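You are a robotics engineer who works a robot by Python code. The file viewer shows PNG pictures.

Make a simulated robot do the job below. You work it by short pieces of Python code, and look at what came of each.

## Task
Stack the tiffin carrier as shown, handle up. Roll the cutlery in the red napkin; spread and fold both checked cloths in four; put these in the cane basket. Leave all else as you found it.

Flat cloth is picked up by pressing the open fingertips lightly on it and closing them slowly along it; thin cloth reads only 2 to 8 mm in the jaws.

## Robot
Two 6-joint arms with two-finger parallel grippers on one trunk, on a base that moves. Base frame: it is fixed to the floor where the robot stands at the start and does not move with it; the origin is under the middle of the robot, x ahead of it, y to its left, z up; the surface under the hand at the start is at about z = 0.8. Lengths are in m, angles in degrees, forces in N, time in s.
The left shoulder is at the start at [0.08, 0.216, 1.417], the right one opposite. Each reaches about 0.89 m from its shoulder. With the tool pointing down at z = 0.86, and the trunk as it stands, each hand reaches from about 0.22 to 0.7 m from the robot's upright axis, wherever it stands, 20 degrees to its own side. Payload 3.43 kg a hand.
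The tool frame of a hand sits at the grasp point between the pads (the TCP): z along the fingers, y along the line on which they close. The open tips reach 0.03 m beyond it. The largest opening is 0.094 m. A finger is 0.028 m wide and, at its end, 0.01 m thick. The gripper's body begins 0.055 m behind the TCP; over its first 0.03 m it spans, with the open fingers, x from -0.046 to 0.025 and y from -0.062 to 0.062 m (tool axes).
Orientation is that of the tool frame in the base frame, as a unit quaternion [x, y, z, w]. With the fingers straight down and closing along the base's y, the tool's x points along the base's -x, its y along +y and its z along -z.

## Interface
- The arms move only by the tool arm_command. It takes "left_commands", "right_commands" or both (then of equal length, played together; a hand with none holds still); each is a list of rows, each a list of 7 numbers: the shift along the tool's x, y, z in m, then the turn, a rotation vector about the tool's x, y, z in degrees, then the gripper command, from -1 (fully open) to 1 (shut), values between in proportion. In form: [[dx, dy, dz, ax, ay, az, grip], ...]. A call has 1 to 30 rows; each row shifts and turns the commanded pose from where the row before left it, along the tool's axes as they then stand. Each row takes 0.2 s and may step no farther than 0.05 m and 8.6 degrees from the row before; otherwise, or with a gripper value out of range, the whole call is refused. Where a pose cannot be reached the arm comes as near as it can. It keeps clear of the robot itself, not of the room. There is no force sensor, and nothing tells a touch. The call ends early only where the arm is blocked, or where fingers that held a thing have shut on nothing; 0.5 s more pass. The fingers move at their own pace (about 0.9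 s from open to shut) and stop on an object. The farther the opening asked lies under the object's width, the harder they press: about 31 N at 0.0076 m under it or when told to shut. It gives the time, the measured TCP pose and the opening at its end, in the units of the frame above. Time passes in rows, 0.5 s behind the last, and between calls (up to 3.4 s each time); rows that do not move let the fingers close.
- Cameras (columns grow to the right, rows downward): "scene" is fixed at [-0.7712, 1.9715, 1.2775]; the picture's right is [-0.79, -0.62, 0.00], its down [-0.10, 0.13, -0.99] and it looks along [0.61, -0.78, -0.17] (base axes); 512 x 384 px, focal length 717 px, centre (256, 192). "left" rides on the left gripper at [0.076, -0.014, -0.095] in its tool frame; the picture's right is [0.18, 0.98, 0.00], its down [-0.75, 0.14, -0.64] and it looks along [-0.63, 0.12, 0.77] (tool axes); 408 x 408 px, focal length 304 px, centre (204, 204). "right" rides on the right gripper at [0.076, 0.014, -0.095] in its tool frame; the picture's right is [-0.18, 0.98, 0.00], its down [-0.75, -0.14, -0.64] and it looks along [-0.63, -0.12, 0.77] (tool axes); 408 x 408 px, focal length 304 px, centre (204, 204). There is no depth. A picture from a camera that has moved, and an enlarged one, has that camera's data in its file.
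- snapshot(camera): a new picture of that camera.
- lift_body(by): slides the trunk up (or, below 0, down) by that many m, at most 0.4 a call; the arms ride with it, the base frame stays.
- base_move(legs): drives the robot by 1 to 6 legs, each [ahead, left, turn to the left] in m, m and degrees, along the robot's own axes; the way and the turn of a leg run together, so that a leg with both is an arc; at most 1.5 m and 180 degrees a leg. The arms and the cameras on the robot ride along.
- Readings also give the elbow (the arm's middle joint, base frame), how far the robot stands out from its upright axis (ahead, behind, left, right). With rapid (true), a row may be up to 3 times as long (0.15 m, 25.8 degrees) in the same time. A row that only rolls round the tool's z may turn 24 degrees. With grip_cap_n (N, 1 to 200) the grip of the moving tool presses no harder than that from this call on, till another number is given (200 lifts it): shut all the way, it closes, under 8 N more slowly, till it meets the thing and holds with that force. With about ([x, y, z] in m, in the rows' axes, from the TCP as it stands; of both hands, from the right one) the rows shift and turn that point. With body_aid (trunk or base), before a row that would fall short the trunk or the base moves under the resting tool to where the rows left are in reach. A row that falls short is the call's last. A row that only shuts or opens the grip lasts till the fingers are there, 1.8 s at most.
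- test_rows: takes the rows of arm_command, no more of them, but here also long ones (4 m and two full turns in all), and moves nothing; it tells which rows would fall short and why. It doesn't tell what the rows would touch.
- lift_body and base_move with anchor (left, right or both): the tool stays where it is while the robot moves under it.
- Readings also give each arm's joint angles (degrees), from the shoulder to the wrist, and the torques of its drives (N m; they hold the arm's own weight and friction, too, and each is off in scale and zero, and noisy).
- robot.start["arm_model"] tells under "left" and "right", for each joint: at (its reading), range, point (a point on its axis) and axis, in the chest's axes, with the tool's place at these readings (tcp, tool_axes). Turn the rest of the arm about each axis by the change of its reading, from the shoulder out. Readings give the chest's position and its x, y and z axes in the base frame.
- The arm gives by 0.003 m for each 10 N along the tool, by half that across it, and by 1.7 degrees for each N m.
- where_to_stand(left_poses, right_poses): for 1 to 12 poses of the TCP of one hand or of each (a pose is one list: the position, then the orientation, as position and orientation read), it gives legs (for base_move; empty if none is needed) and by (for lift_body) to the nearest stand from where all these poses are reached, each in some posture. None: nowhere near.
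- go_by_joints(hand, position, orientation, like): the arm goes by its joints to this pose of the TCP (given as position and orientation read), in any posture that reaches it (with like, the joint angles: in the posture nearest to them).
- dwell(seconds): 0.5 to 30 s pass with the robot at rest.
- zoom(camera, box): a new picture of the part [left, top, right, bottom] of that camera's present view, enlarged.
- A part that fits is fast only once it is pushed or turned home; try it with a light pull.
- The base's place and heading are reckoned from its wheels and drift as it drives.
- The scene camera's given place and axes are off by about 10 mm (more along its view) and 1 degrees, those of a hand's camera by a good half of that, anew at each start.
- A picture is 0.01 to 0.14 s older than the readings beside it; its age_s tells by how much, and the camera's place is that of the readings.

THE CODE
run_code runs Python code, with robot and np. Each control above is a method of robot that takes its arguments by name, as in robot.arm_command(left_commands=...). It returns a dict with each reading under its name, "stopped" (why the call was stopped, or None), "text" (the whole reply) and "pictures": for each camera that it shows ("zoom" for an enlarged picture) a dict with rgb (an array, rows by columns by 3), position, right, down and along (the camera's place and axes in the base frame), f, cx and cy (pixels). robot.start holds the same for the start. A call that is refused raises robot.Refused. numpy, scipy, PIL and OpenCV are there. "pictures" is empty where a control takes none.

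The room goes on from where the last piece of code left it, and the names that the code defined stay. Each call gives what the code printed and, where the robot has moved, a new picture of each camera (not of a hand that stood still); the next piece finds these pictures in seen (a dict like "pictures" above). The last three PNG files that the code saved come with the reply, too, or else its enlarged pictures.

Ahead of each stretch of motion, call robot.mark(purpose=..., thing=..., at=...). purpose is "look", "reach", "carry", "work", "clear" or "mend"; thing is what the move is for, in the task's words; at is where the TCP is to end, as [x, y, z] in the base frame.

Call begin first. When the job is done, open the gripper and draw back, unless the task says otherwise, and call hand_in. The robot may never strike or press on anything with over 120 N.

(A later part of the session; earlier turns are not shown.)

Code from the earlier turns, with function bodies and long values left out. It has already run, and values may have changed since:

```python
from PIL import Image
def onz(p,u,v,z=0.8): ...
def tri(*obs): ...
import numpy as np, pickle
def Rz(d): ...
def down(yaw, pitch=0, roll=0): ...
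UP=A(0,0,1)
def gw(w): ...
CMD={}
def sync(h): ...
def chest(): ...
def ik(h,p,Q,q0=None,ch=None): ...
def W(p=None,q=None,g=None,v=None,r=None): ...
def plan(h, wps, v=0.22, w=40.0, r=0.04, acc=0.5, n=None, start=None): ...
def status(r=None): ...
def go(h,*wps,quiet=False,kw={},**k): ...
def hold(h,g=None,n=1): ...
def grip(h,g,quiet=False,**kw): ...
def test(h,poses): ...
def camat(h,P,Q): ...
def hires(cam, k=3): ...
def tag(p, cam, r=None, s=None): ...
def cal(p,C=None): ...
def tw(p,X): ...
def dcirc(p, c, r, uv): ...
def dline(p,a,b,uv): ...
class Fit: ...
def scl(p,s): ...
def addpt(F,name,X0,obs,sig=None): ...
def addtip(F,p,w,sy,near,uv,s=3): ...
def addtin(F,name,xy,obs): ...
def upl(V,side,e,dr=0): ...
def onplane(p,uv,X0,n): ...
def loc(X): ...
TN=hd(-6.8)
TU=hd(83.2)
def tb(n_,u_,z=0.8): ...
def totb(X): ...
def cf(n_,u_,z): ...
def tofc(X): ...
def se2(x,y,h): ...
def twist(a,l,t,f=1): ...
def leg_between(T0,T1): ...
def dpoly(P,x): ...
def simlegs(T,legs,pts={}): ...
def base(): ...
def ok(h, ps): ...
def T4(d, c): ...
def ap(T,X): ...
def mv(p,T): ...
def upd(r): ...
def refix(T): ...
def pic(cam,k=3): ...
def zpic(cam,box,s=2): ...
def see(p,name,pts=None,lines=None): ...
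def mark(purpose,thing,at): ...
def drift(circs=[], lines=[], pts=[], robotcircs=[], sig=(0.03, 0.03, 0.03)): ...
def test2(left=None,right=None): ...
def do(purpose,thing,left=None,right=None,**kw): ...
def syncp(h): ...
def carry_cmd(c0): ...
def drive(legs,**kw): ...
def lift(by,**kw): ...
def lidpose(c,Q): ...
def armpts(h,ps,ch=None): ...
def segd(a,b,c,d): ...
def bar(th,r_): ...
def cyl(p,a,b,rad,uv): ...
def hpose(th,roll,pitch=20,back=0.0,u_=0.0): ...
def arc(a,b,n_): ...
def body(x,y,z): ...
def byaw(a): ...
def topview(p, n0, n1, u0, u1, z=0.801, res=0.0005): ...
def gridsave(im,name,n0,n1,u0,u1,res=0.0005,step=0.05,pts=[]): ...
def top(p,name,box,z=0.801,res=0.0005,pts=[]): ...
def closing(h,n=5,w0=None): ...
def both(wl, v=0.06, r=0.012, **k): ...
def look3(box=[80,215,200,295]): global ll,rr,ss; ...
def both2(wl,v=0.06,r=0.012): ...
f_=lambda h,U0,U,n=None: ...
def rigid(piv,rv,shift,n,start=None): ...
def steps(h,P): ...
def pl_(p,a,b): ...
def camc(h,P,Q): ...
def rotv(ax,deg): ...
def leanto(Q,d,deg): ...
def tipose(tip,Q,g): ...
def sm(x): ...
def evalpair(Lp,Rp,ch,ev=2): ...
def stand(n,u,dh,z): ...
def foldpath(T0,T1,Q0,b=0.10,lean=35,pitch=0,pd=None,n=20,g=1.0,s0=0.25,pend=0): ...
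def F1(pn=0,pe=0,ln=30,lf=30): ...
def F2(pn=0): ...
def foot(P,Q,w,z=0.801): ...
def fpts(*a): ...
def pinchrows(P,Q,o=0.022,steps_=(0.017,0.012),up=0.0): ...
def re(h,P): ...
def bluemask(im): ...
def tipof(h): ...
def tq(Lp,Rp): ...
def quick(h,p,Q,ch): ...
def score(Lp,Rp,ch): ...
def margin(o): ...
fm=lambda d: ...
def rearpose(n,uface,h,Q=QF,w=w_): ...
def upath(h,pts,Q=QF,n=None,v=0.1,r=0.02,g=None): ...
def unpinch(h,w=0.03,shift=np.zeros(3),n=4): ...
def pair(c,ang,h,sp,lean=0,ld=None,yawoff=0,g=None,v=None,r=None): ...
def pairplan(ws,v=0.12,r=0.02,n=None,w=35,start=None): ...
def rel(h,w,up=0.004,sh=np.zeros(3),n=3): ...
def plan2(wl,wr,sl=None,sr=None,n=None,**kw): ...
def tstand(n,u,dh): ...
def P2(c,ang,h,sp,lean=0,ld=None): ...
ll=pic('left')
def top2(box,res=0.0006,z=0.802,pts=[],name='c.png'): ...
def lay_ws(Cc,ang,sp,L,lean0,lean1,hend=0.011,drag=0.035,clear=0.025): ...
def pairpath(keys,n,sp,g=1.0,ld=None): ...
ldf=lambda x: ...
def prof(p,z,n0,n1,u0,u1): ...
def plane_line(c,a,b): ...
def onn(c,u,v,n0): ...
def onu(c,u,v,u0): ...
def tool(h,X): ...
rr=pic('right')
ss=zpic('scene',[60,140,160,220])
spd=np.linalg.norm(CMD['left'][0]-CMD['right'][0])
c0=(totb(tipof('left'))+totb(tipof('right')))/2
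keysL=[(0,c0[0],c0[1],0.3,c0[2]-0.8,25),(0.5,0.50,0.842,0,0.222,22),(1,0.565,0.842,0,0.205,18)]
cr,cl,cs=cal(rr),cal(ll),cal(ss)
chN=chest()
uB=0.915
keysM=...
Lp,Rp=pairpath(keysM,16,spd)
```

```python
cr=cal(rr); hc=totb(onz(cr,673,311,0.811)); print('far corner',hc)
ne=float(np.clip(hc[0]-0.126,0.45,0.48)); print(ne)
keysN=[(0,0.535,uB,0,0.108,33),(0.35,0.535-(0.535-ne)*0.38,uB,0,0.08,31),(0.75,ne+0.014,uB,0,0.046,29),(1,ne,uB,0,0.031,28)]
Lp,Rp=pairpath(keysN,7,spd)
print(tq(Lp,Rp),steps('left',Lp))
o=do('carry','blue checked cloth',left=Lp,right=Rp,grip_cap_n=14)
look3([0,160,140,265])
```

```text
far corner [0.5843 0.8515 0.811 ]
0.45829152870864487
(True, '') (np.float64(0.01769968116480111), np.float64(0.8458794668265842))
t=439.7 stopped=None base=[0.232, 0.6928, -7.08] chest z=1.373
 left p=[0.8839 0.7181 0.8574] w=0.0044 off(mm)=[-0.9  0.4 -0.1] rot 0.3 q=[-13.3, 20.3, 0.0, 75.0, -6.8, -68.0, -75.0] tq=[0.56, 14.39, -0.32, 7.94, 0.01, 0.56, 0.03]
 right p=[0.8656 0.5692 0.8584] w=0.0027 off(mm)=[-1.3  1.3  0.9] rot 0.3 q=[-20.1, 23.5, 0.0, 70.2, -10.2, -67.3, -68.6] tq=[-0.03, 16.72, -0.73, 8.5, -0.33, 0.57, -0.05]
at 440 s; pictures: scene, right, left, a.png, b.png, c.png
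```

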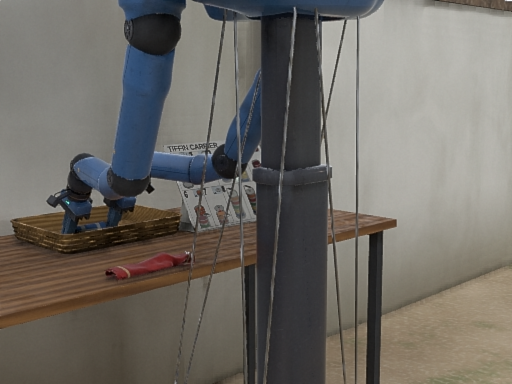

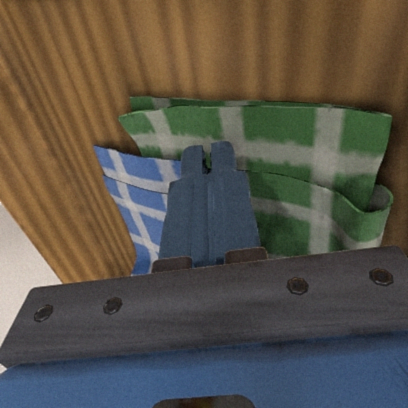

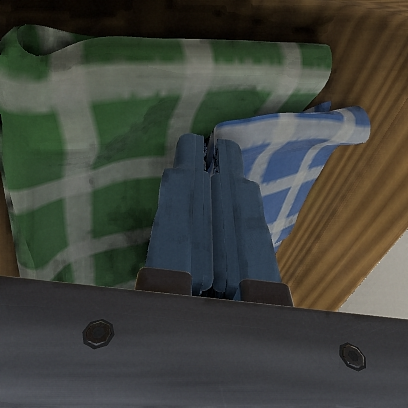

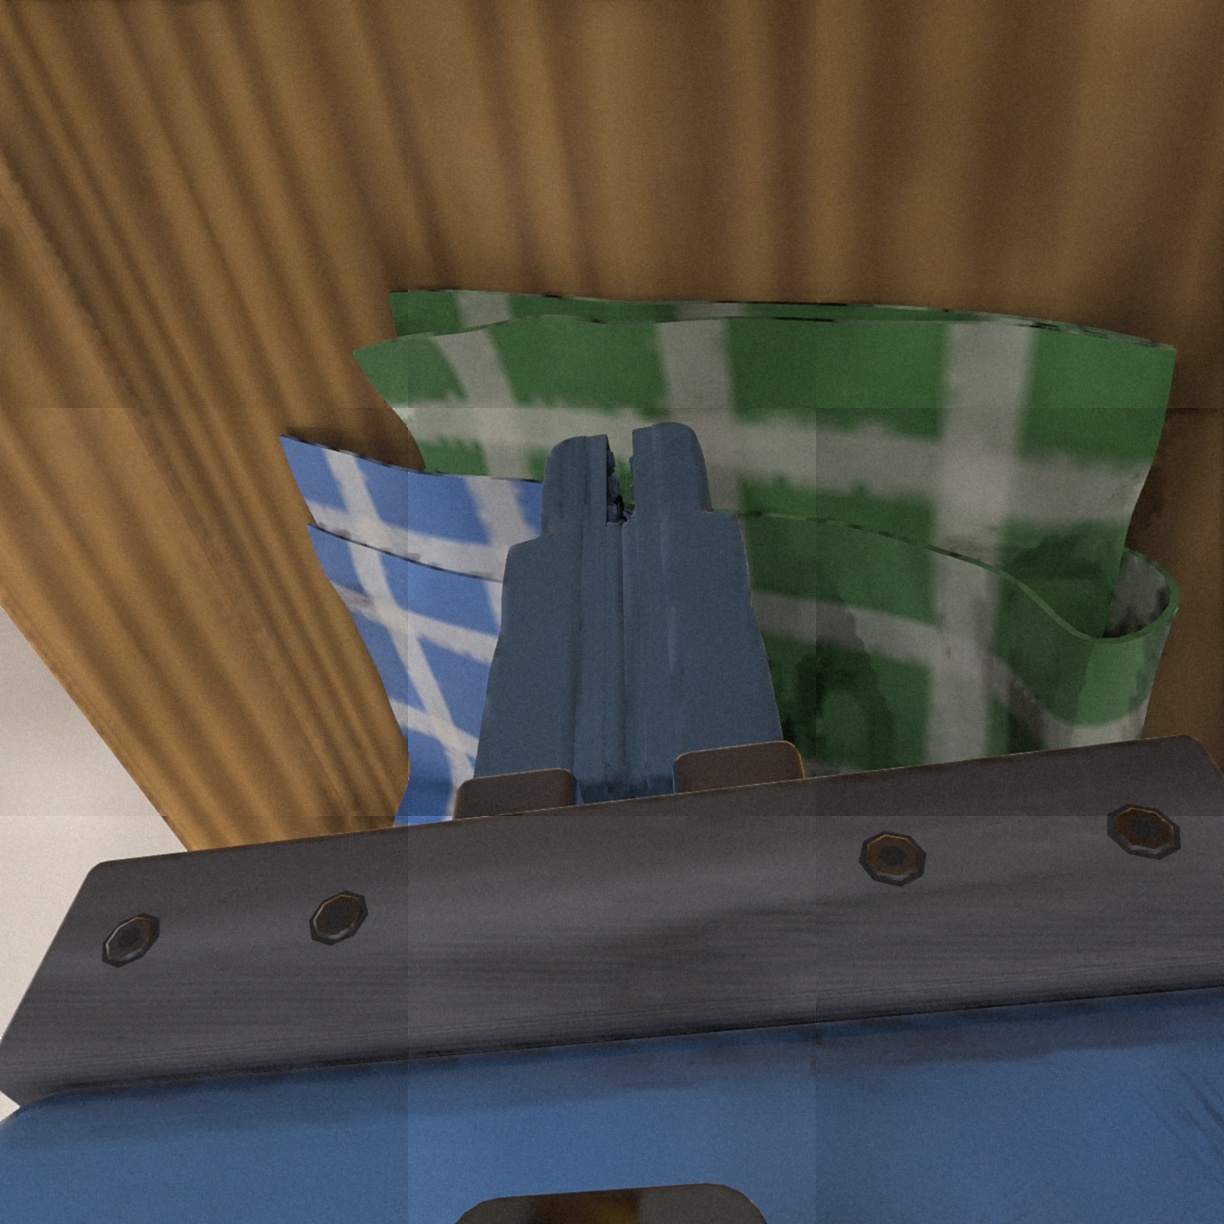

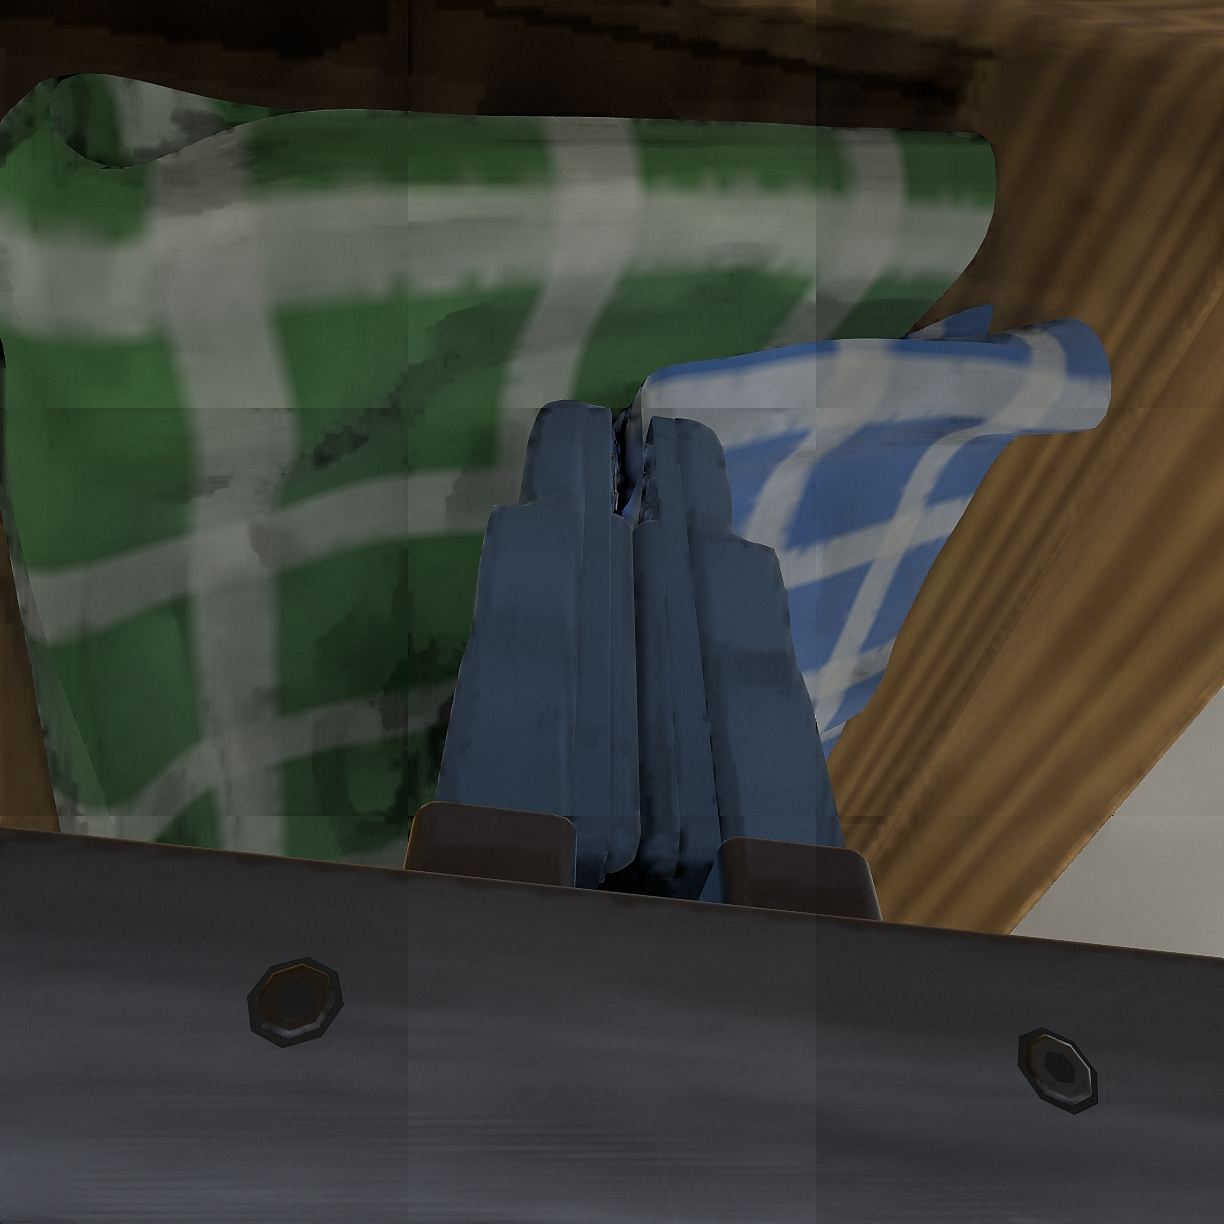

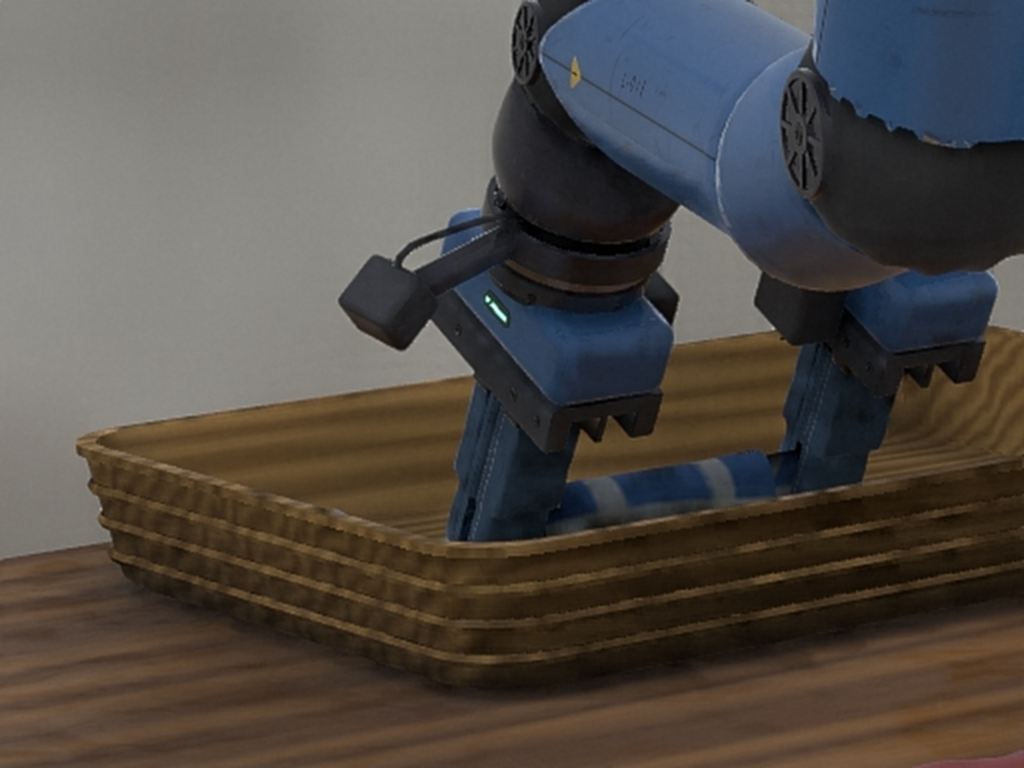

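```python
Lr=rel('left',0.028,up=0.006,sh=-TN*0.004); Rr_=rel('right',0.028,up=0.006,sh=-TN*0.004)
g=gw(0.028)
ws=[pair((ne-0.026,uB),0,0.07,spd,lean=26,g=g),pair((0.42,uB),0,0.14,spd+0.02,lean=16,g=gw(0.04))]
Lp,Rp=pairplan(ws,v=0.14,start=(Lr[-1],Rr_[-1]))
Lp=Lr+Lp;Rp=Rr_+Rp
print(len(Lp),tq(Lp,Rp))
o=do('clear','blue checked cloth',left=Lp,right=Rp)
look3([0,160,200,310])
top2((0.3,0.7,0.7,1.12),res=0.0007,z=0.82,name='d.png')
see(rr,'a.png');see(ll,'b.png');Image.open('d.png').save('e.png')
```

```text
9 (True, '')
t=442.2 stopped=None base=[0.232, 0.6929, -7.08] chest z=1.373
 left p=[0.8527 0.7329 0.9692] w=0.0411 off(mm)=[-1.1  1.4  0.4] rot 0.3 q=[-11.9, 24.4, 0.0, 92.0, -3.4, -100.5, -78.6] tq=[0.08, 14.89, -0.31, 7.37, 0.03, 0.53, 0.05]
 right p=[0.8321 0.563  0.9698] w=0.0388 off(mm)=[-1.4  1.2  1. ] rot 0.1 q=[-18.6, 27.1, 0.0, 87.8, -5.0, -99.6, -73.3] tq=[-0.64, 17.91, -0.52, 7.4, -0.18, 0.56, 0.03]
at 442 s; pictures: scene, right, left, a.png, b.png, e.png
```

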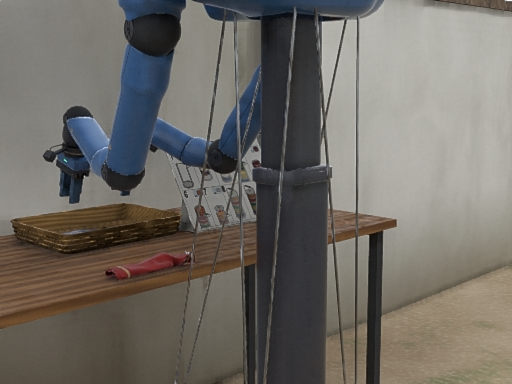

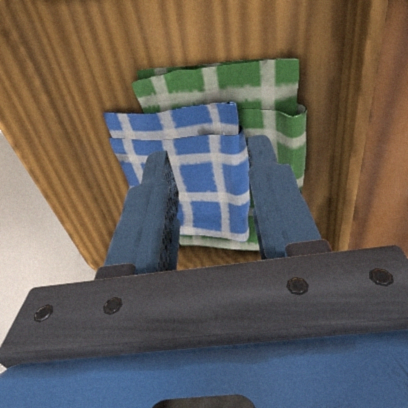

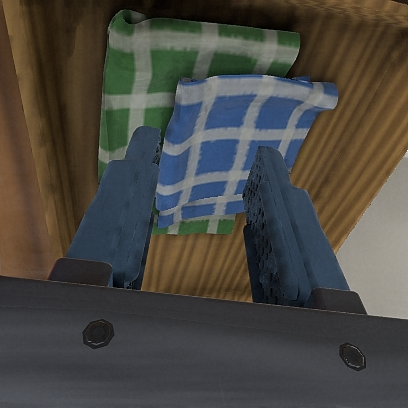

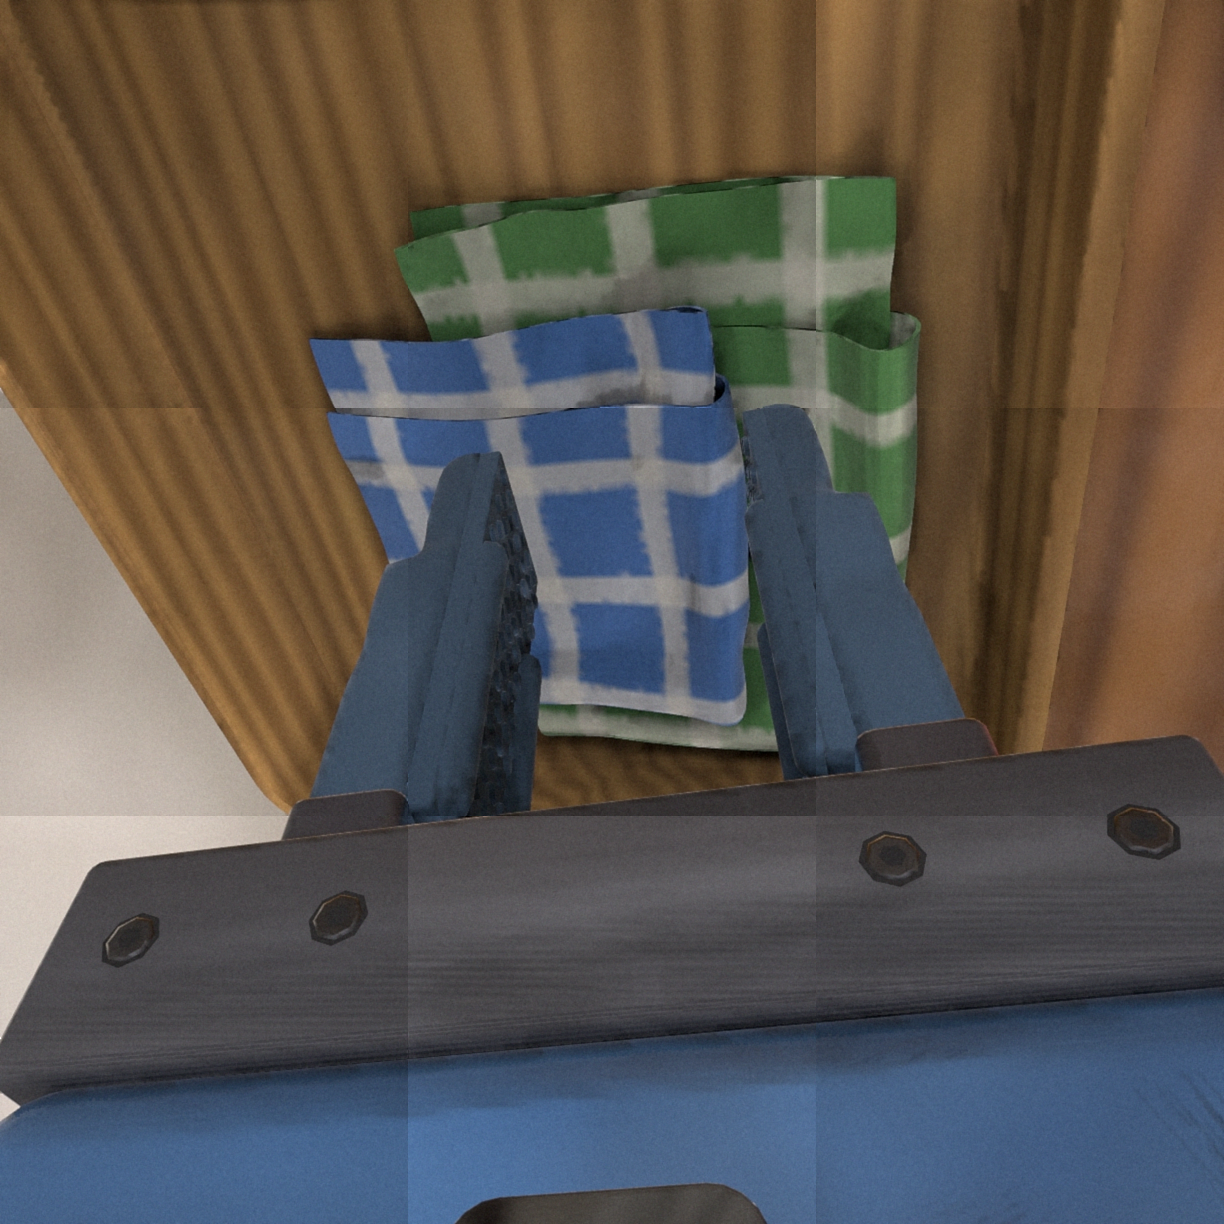

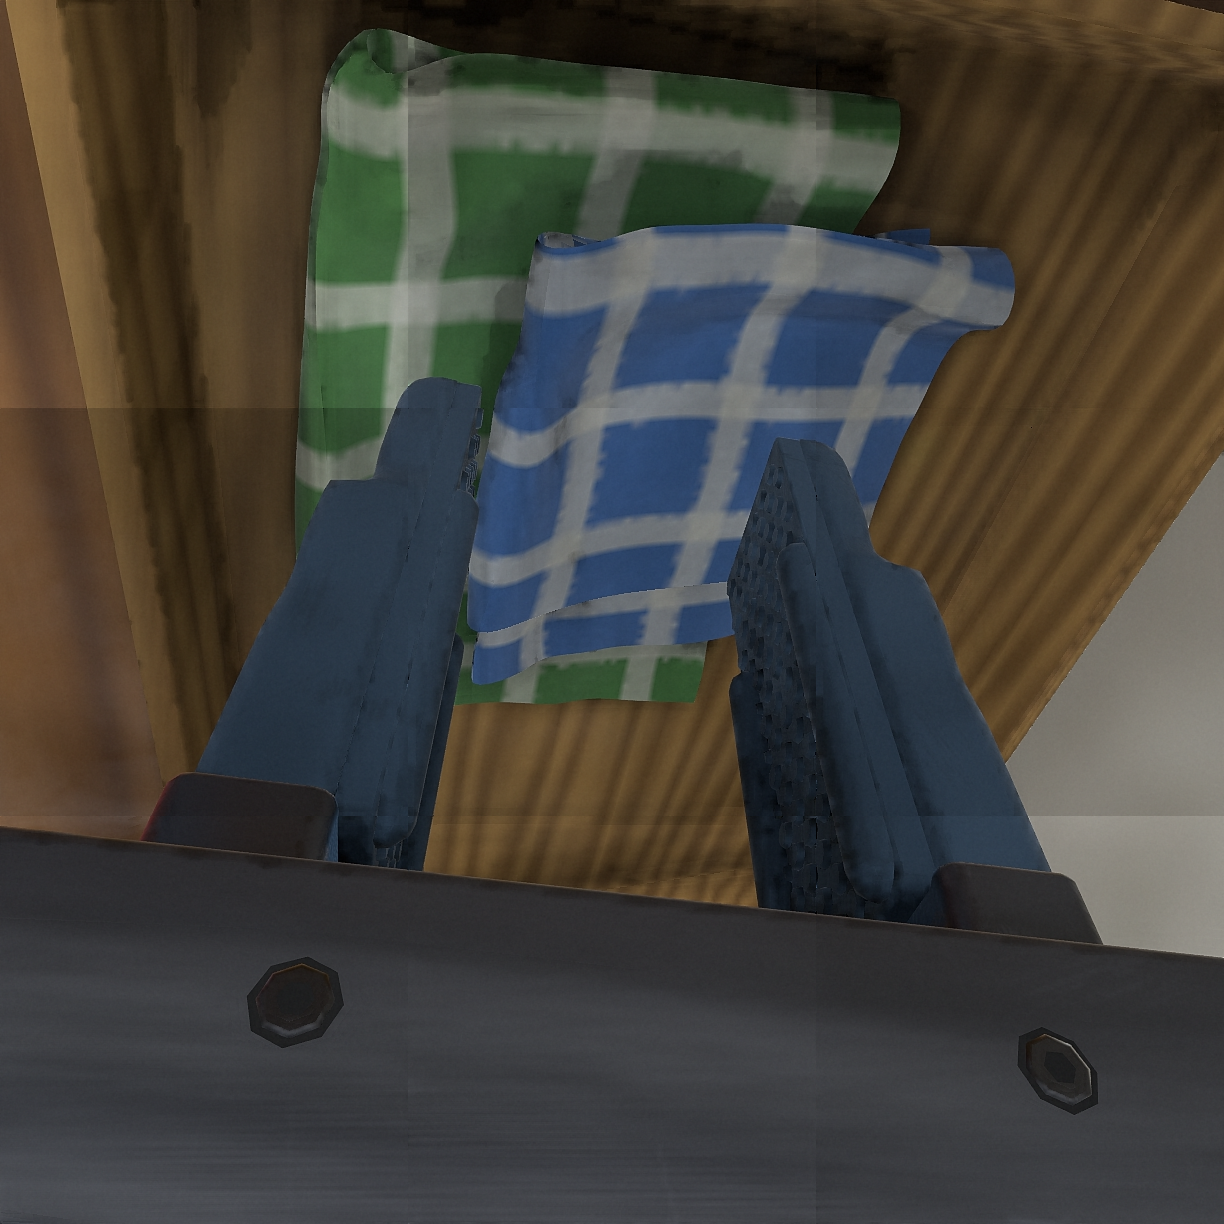

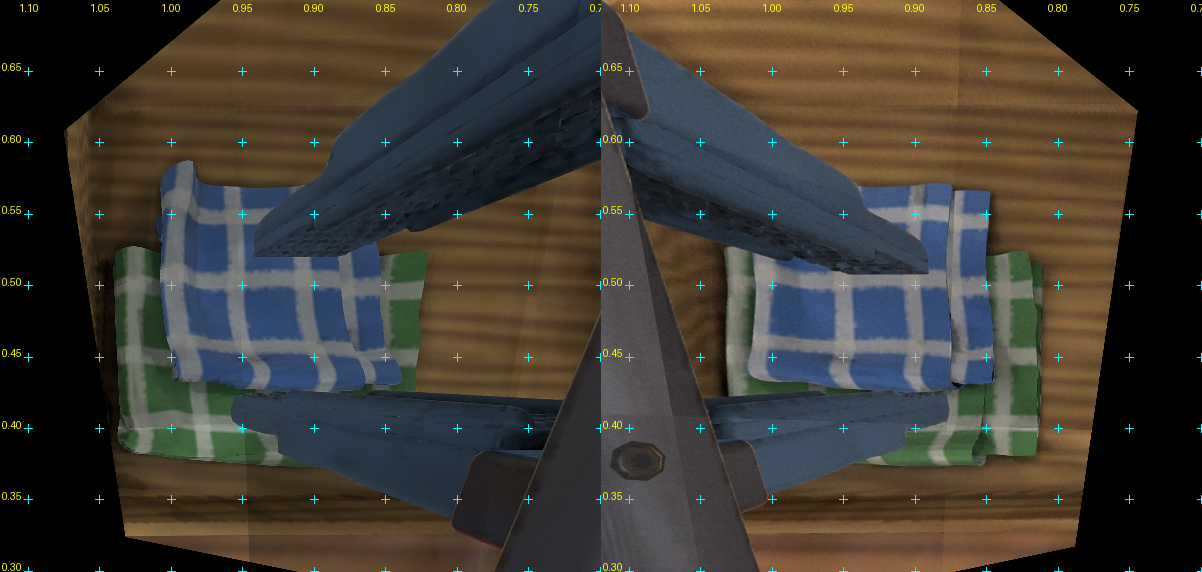

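```python
cr,cl=cal(rr),cal(ll)
for nm,a,b in (('blue crease R',(703,310),(475,682)),('blue crease L',(740,722),(543,237)),('blue outer R',(722,398),(470,630))):
    X,e=tri((cr,*a),(cl,*b)); print(nm,totb(X),np.round(e,4))
ss=zpic('scene',[95,225,205,305]); see(ss,'c.png')
cs=cal(ss)
```

```text
blue crease R [0.4319 0.8446 0.8241] [0.0002 0.0002]
blue crease L [0.4331 1.0024 0.8318] [0.0009 0.0009]
blue outer R [0.4282 0.8708 0.8256] [0.0008 0.0008]
at 442 s; pictures: c.png
```

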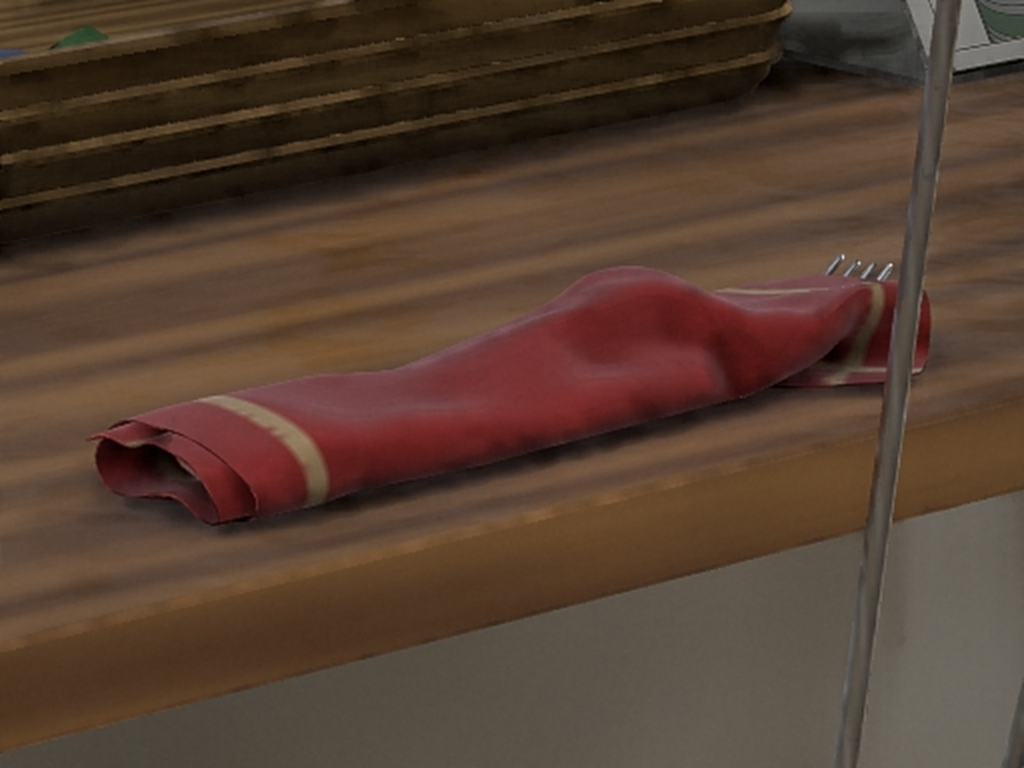

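```python
PIT=12
def QRoll(ang,pit=PIT): return Rz(ang)*leanto(down(83.2),TU,pit)
def RP(n,u,h,ang=0,g=1,pit=PIT): return tipose(tb(n,u,0.8+h),QRoll(ang,pit),g)
ch=chest()
for args in ((0.075,0.962,0.07),(0.075,0.962,0.004),(0.085,0.962,0.05),(0.15,0.93,0.095,-10),(0.3,0.84,0.11,-45),(0.47,0.75,0.11,-90),(0.483,0.745,0.012,-90)):
    P=RP(*args); q,e=ik('right',P[0],P[1],ch=ch); print(args,np.round(q,0),round(e,1),np.round(quick('right',P[0],P[1],ch)[:3],3))
QLp=leanto(down(-96.8),TN,14)
PL=tipose(tb(0.16,1.20,0.93),QLp,gw(0.04)); q,e=ik('left',PL[0],PL[1],ch=ch); print(np.round(q),e)
```

```text
(0.075, 0.962, 0.07) [ -51.   -5.    0.  118.    8. -104.  -37.] 0.0 [50.863  0.414 97.208]
(0.075, 0.962, 0.004) [-51.  -7.   0. 108.   8. -92. -39.] 0.0 [50.863  0.46  85.25 ]
(0.085, 0.962, 0.05) [ -49.   -5.    0.  114.    8. -100.  -39.] 0.0 [49.47   0.432 93.714]
(0.15, 0.93, 0.095, -10) [ -39.    0.    0.  117.    8. -108.  -39.] 0.0 [ 38.656   0.418 101.814]
(0.3, 0.84, 0.11, -45) [ -19.   12.    0.  106.    6. -107.  -24.] 0.0 [ 19.182   0.472 100.013]
(0.47, 0.75, 0.11, -90) [ -8.  34.   0.  71.  -2. -93.   8.] 0.0 [ 8.42   0.597 86.541]
(0.483, 0.745, 0.012, -90) [ -8.  37.   0.  48.  -2. -73.   8.] 0.0 [ 7.73   0.652 66.422]
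[  23.  -12.    0.  136.    6. -111. -110.] 2.0784393201510533e-07
at 442 s; pictures: none, as the robot has not moved
```

```python
g=gw(0.075)
Qm=leanto(QRoll(0,7),TN,8)
wr=[W(tipose(tb(0.24,0.89,0.92),Qm,g)[0],Qm,g=gw(0.06)),W(RP(0.078,0.962,0.062)[0],QRoll(0),g=g)]
QLp=leanto(down(-96.8),TN,16)
wl=[W(tipose(tb(0.30,1.12,0.94),QLp,0)[0],QLp,g=gw(0.06)),W(tipose(tb(0.15,1.20,0.92),QLp,0)[0],QLp,g=-1.0)]
Lp,Rp=plan2(wl,wr,v=0.2)
print(len(Lp),evalpair(Lp,Rp,chest(),ev=1),tq(Lp,Rp))
if tq(Lp,Rp)[0]:
    o=do('reach','red napkin roll',left=Lp,right=Rp)
    look3([95,225,205,305])
    pts=fpts(tipof('right'),CMD['right'][1],0.075)
    top2((-0.02,0.2,0.82,1.14),res=0.0005,z=0.812,pts=pts,name='d.png'); see(rr,'a.png');see(ll,'b.png');Image.open('d.png').save('e.png')
```

```text
11 ({'left': (0.0, 0), 'right': (0.0, 0)}, 'arm gap 0.177 hand gap 0.176', 'q6min', [-109, -110], 'q4max', [137, 117], 'q4min', [94, 89]) (True, '')
t=444.9 stopped=None base=[0.232, 0.6928, -7.08] chest z=1.373
 left p=[0.6082 0.9621 0.9486] w=0.0921 off(mm)=[-1.1  0.5 -0.2] rot 0.3 q=[25.6, -16.5, 0.0, 137.3, 7.2, -106.0, -112.5] tq=[-0.4, 3.15, -0.25, 7.04, 0.14, 0.37, 0.12]
 right p=[0.515  0.7284 0.892 ] w=0.0748 off(mm)=[-2.1  1.7  0.7] rot 0.2 q=[-51.0, -5.2, 0.0, 117.1, 7.6, -102.6, -37.1] tq=[0.22, 7.56, -1.38, 7.42, 0.13, 0.43, -0.03]
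at 445 s; pictures: scene, right, left, a.png, b.png, e.png
```

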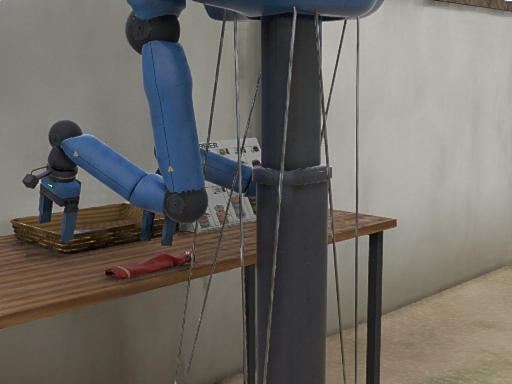

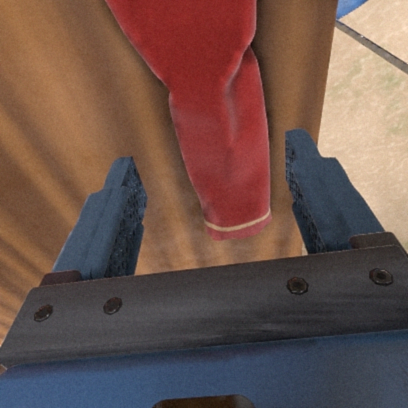

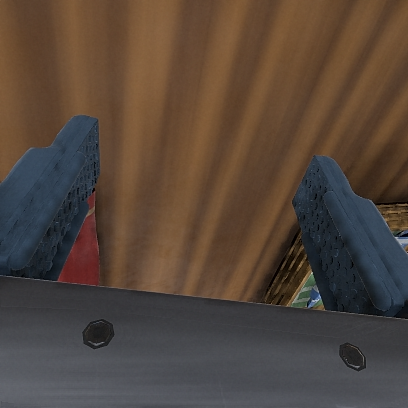

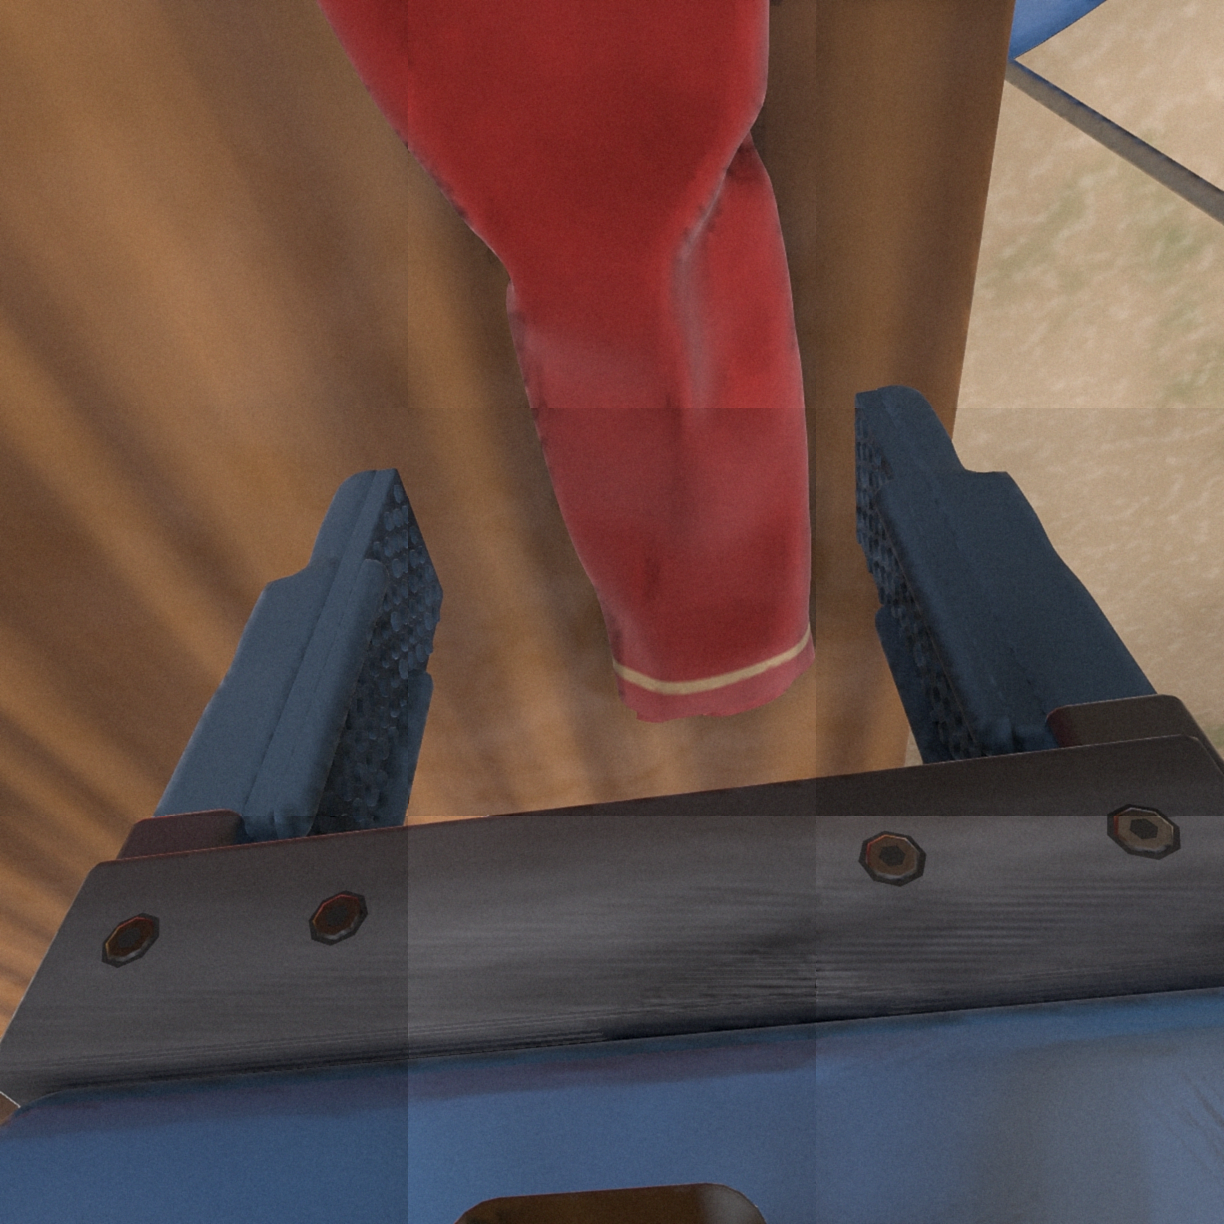

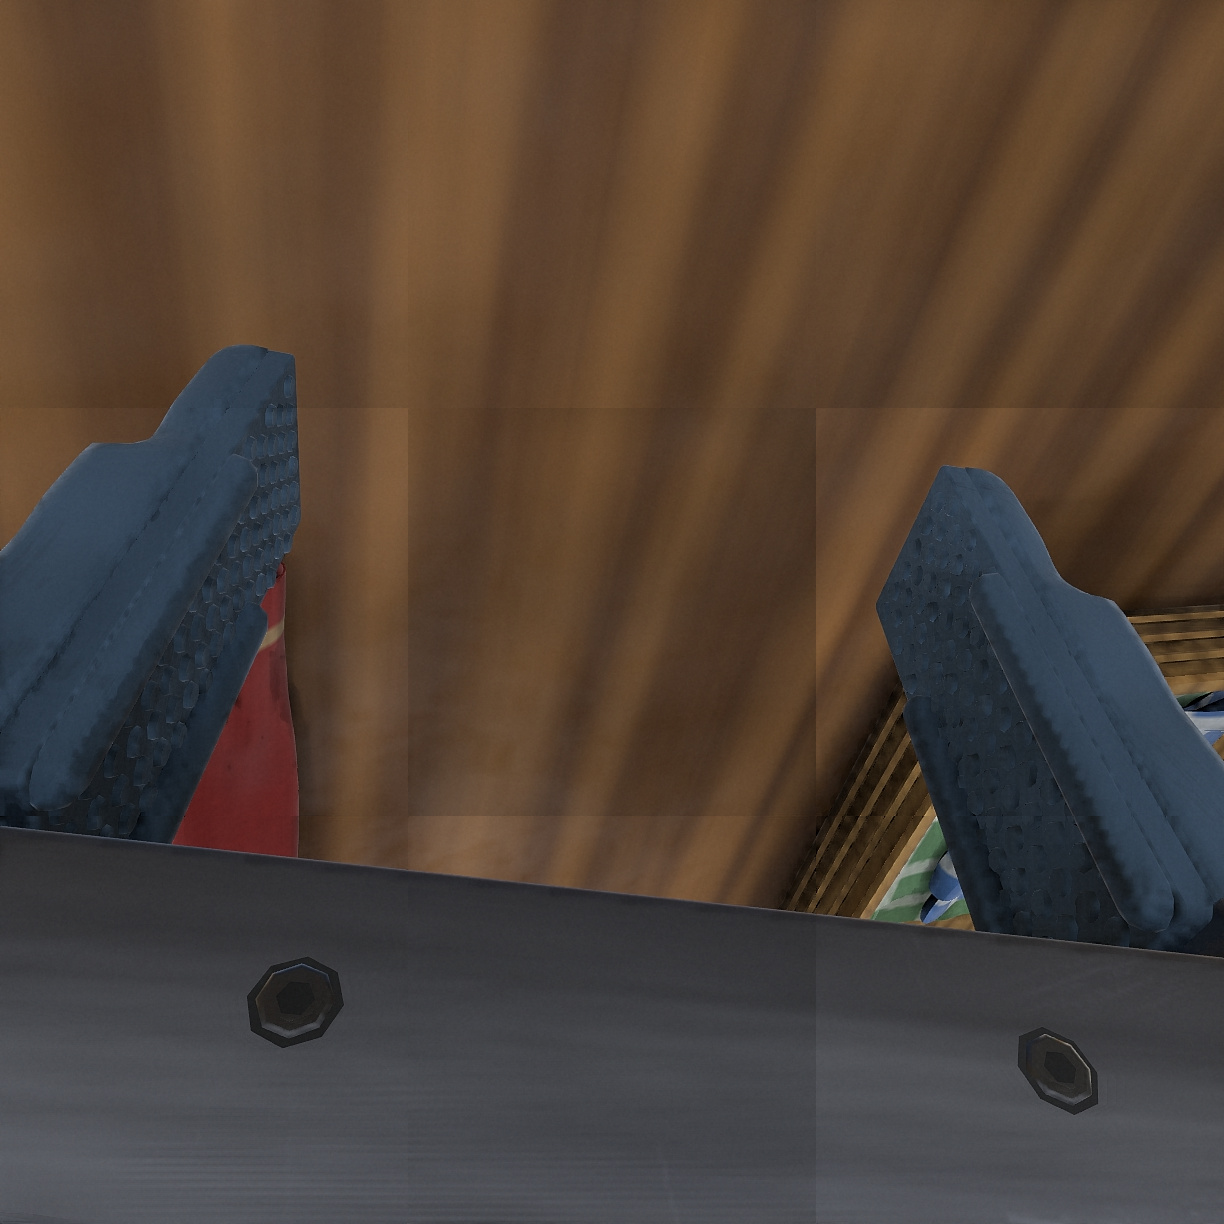

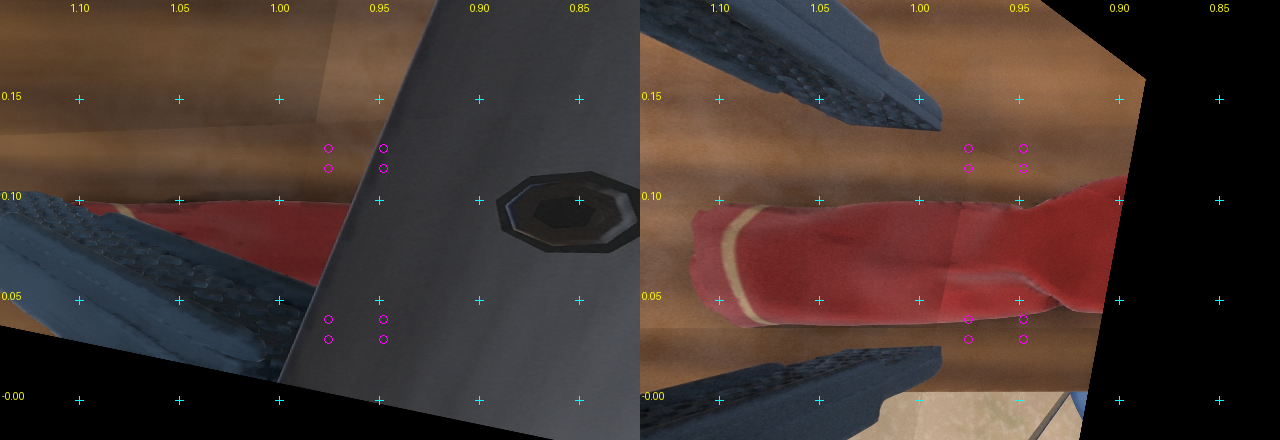

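```python
PIT=8; g=gw(0.078)
wr=[W(RP(0.070,0.964,0.035,0,g,8)[0],QRoll(0,8),g=g),W(RP(0.070,0.965,0.003,0,g,8)[0],QRoll(0,8),g=g,v=0.06)]
Rp=plan('right',wr,v=0.12)
print(len(Rp),test2(None,Rp))
o=do('reach','red napkin roll',right=Rp)
rr=pic('right'); see(rr,'a.png'); ss=zpic('scene',[95,215,205,297]); see(ss,'c.png')
```

```text
5 True
t=446.3 stopped=None base=[0.232, 0.6929, -7.08] chest z=1.373
 left p=[0.6086 0.9621 0.9485] w=0.0921 off(mm)=[-0.7  0.5 -0.3] rot 0.2 q=[25.5, -16.4, 0.0, 137.2, 7.1, -106.0, -112.4] tq=[0.12, 2.55, -0.28, 7.08, 0.22, 0.44, 0.04]
 right p=[0.5086 0.734  0.8334] w=0.0779 off(mm)=[-1.1  1.4  0.7] rot 0.2 q=[-53.9, -5.2, 0.0, 106.9, 4.9, -95.1, -35.7] tq=[0.56, 7.62, -0.66, 7.32, 0.0, 0.37, -0.09]
at 446 s; pictures: scene, right, a.png, c.png
```

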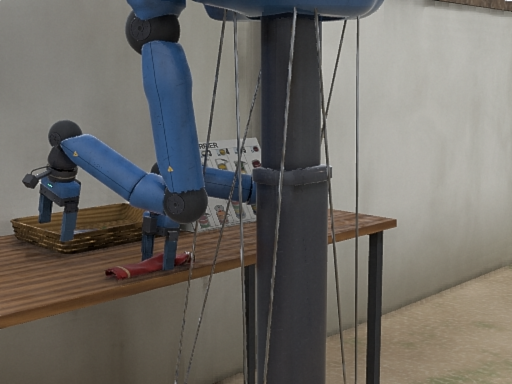

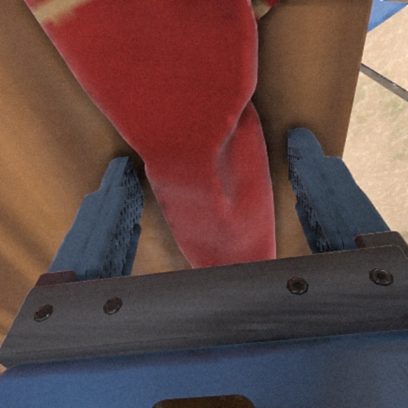

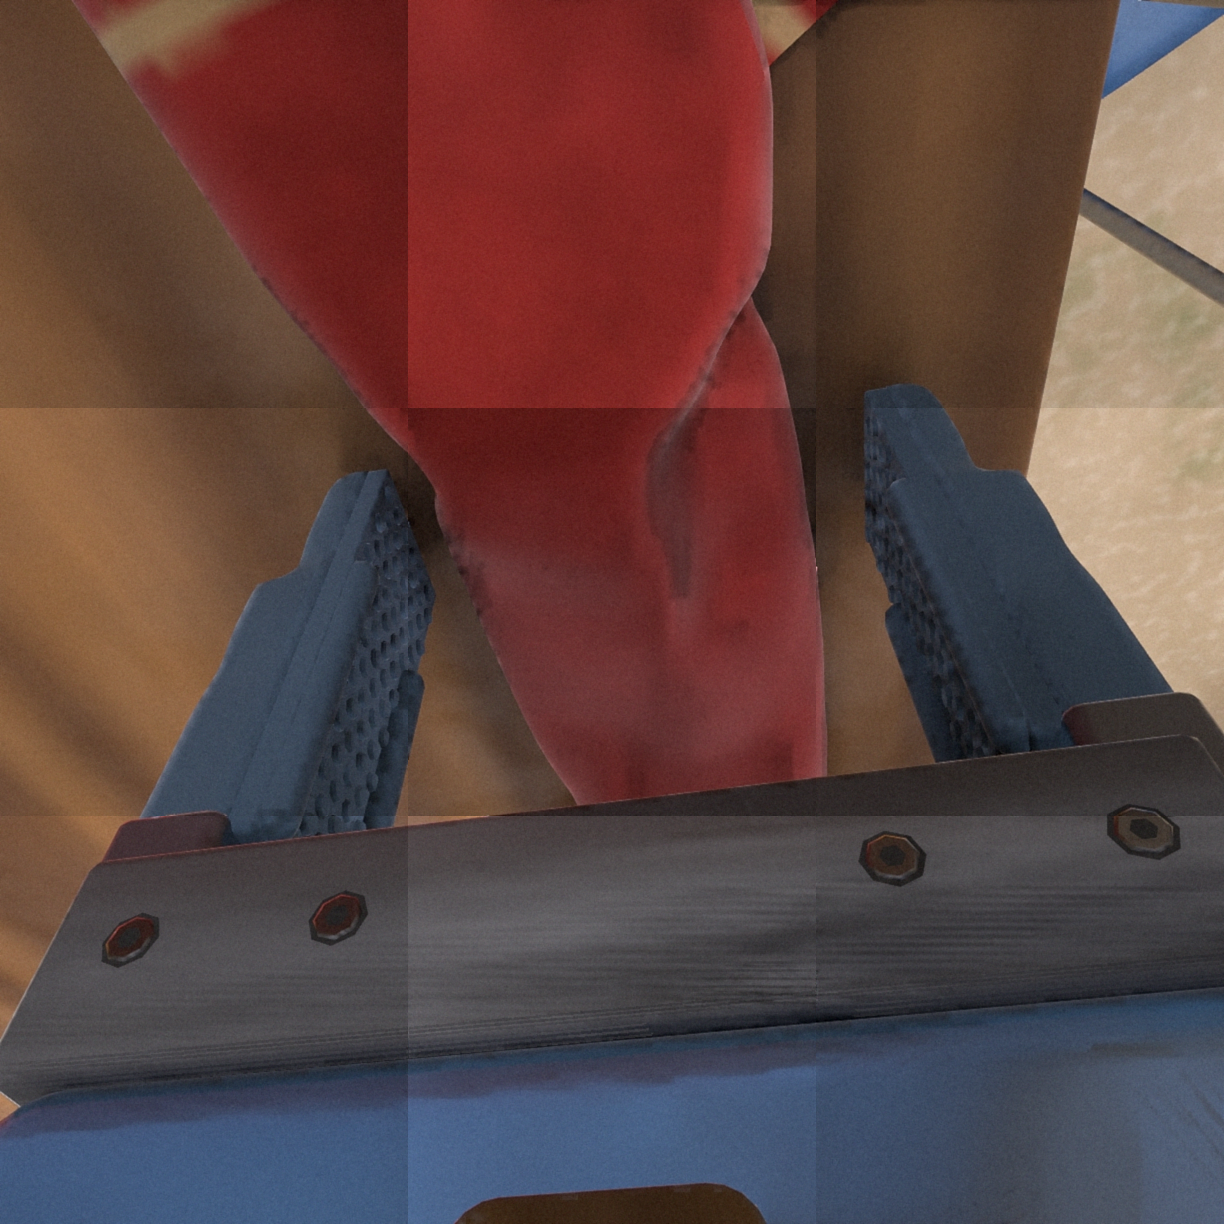

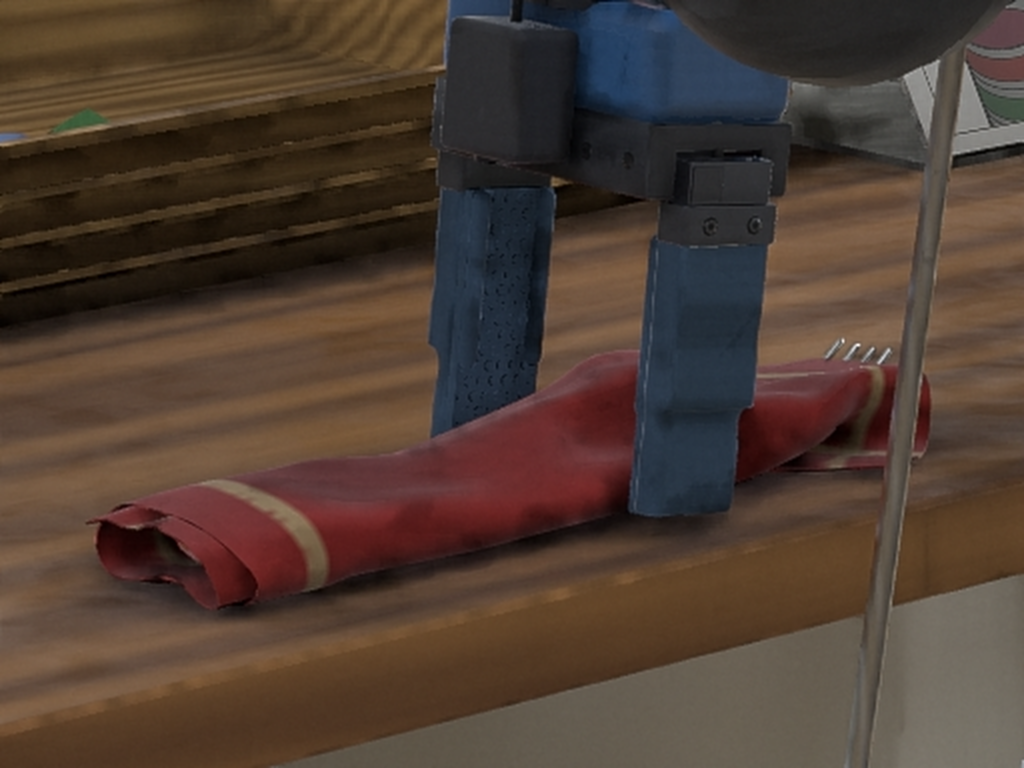

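```python
p,Q,_=CMD['right']; p=p-UP*0.001
o=do('reach','red napkin roll',right=[(p,Q,CMD['right'][2]),(p,Q,1.0),(p,Q,1.0)],grip_cap_n=7)
w7=o['right_gripper_width']
rr=pic('right'); see(rr,'a.png'); ss=zpic('scene',[95,215,205,297]); see(ss,'c.png')
```

```text
t=451.5 stopped=None base=[0.232, 0.6929, -7.08] chest z=1.373
 left p=[0.6085 0.9621 0.9486] w=0.0921 off(mm)=[-0.8  0.5 -0.2] rot 0.2 q=[25.5, -16.4, 0.0, 137.2, 7.1, -106.0, -112.4] tq=[0.02, 2.8, -0.39, 6.91, 0.22, 0.5, 0.02]
 right p=[0.5087 0.7345 0.8335] w=0.0099 off(mm)=[-1.   1.9  1.8] rot 0.3 q=[-54.1, -5.2, 0.0, 106.9, 4.6, -95.0, -35.6] tq=[0.6, 6.42, -1.18, 6.25, -0.05, 0.28, -0.1]
at 452 s; pictures: scene, right, a.png, c.png
```

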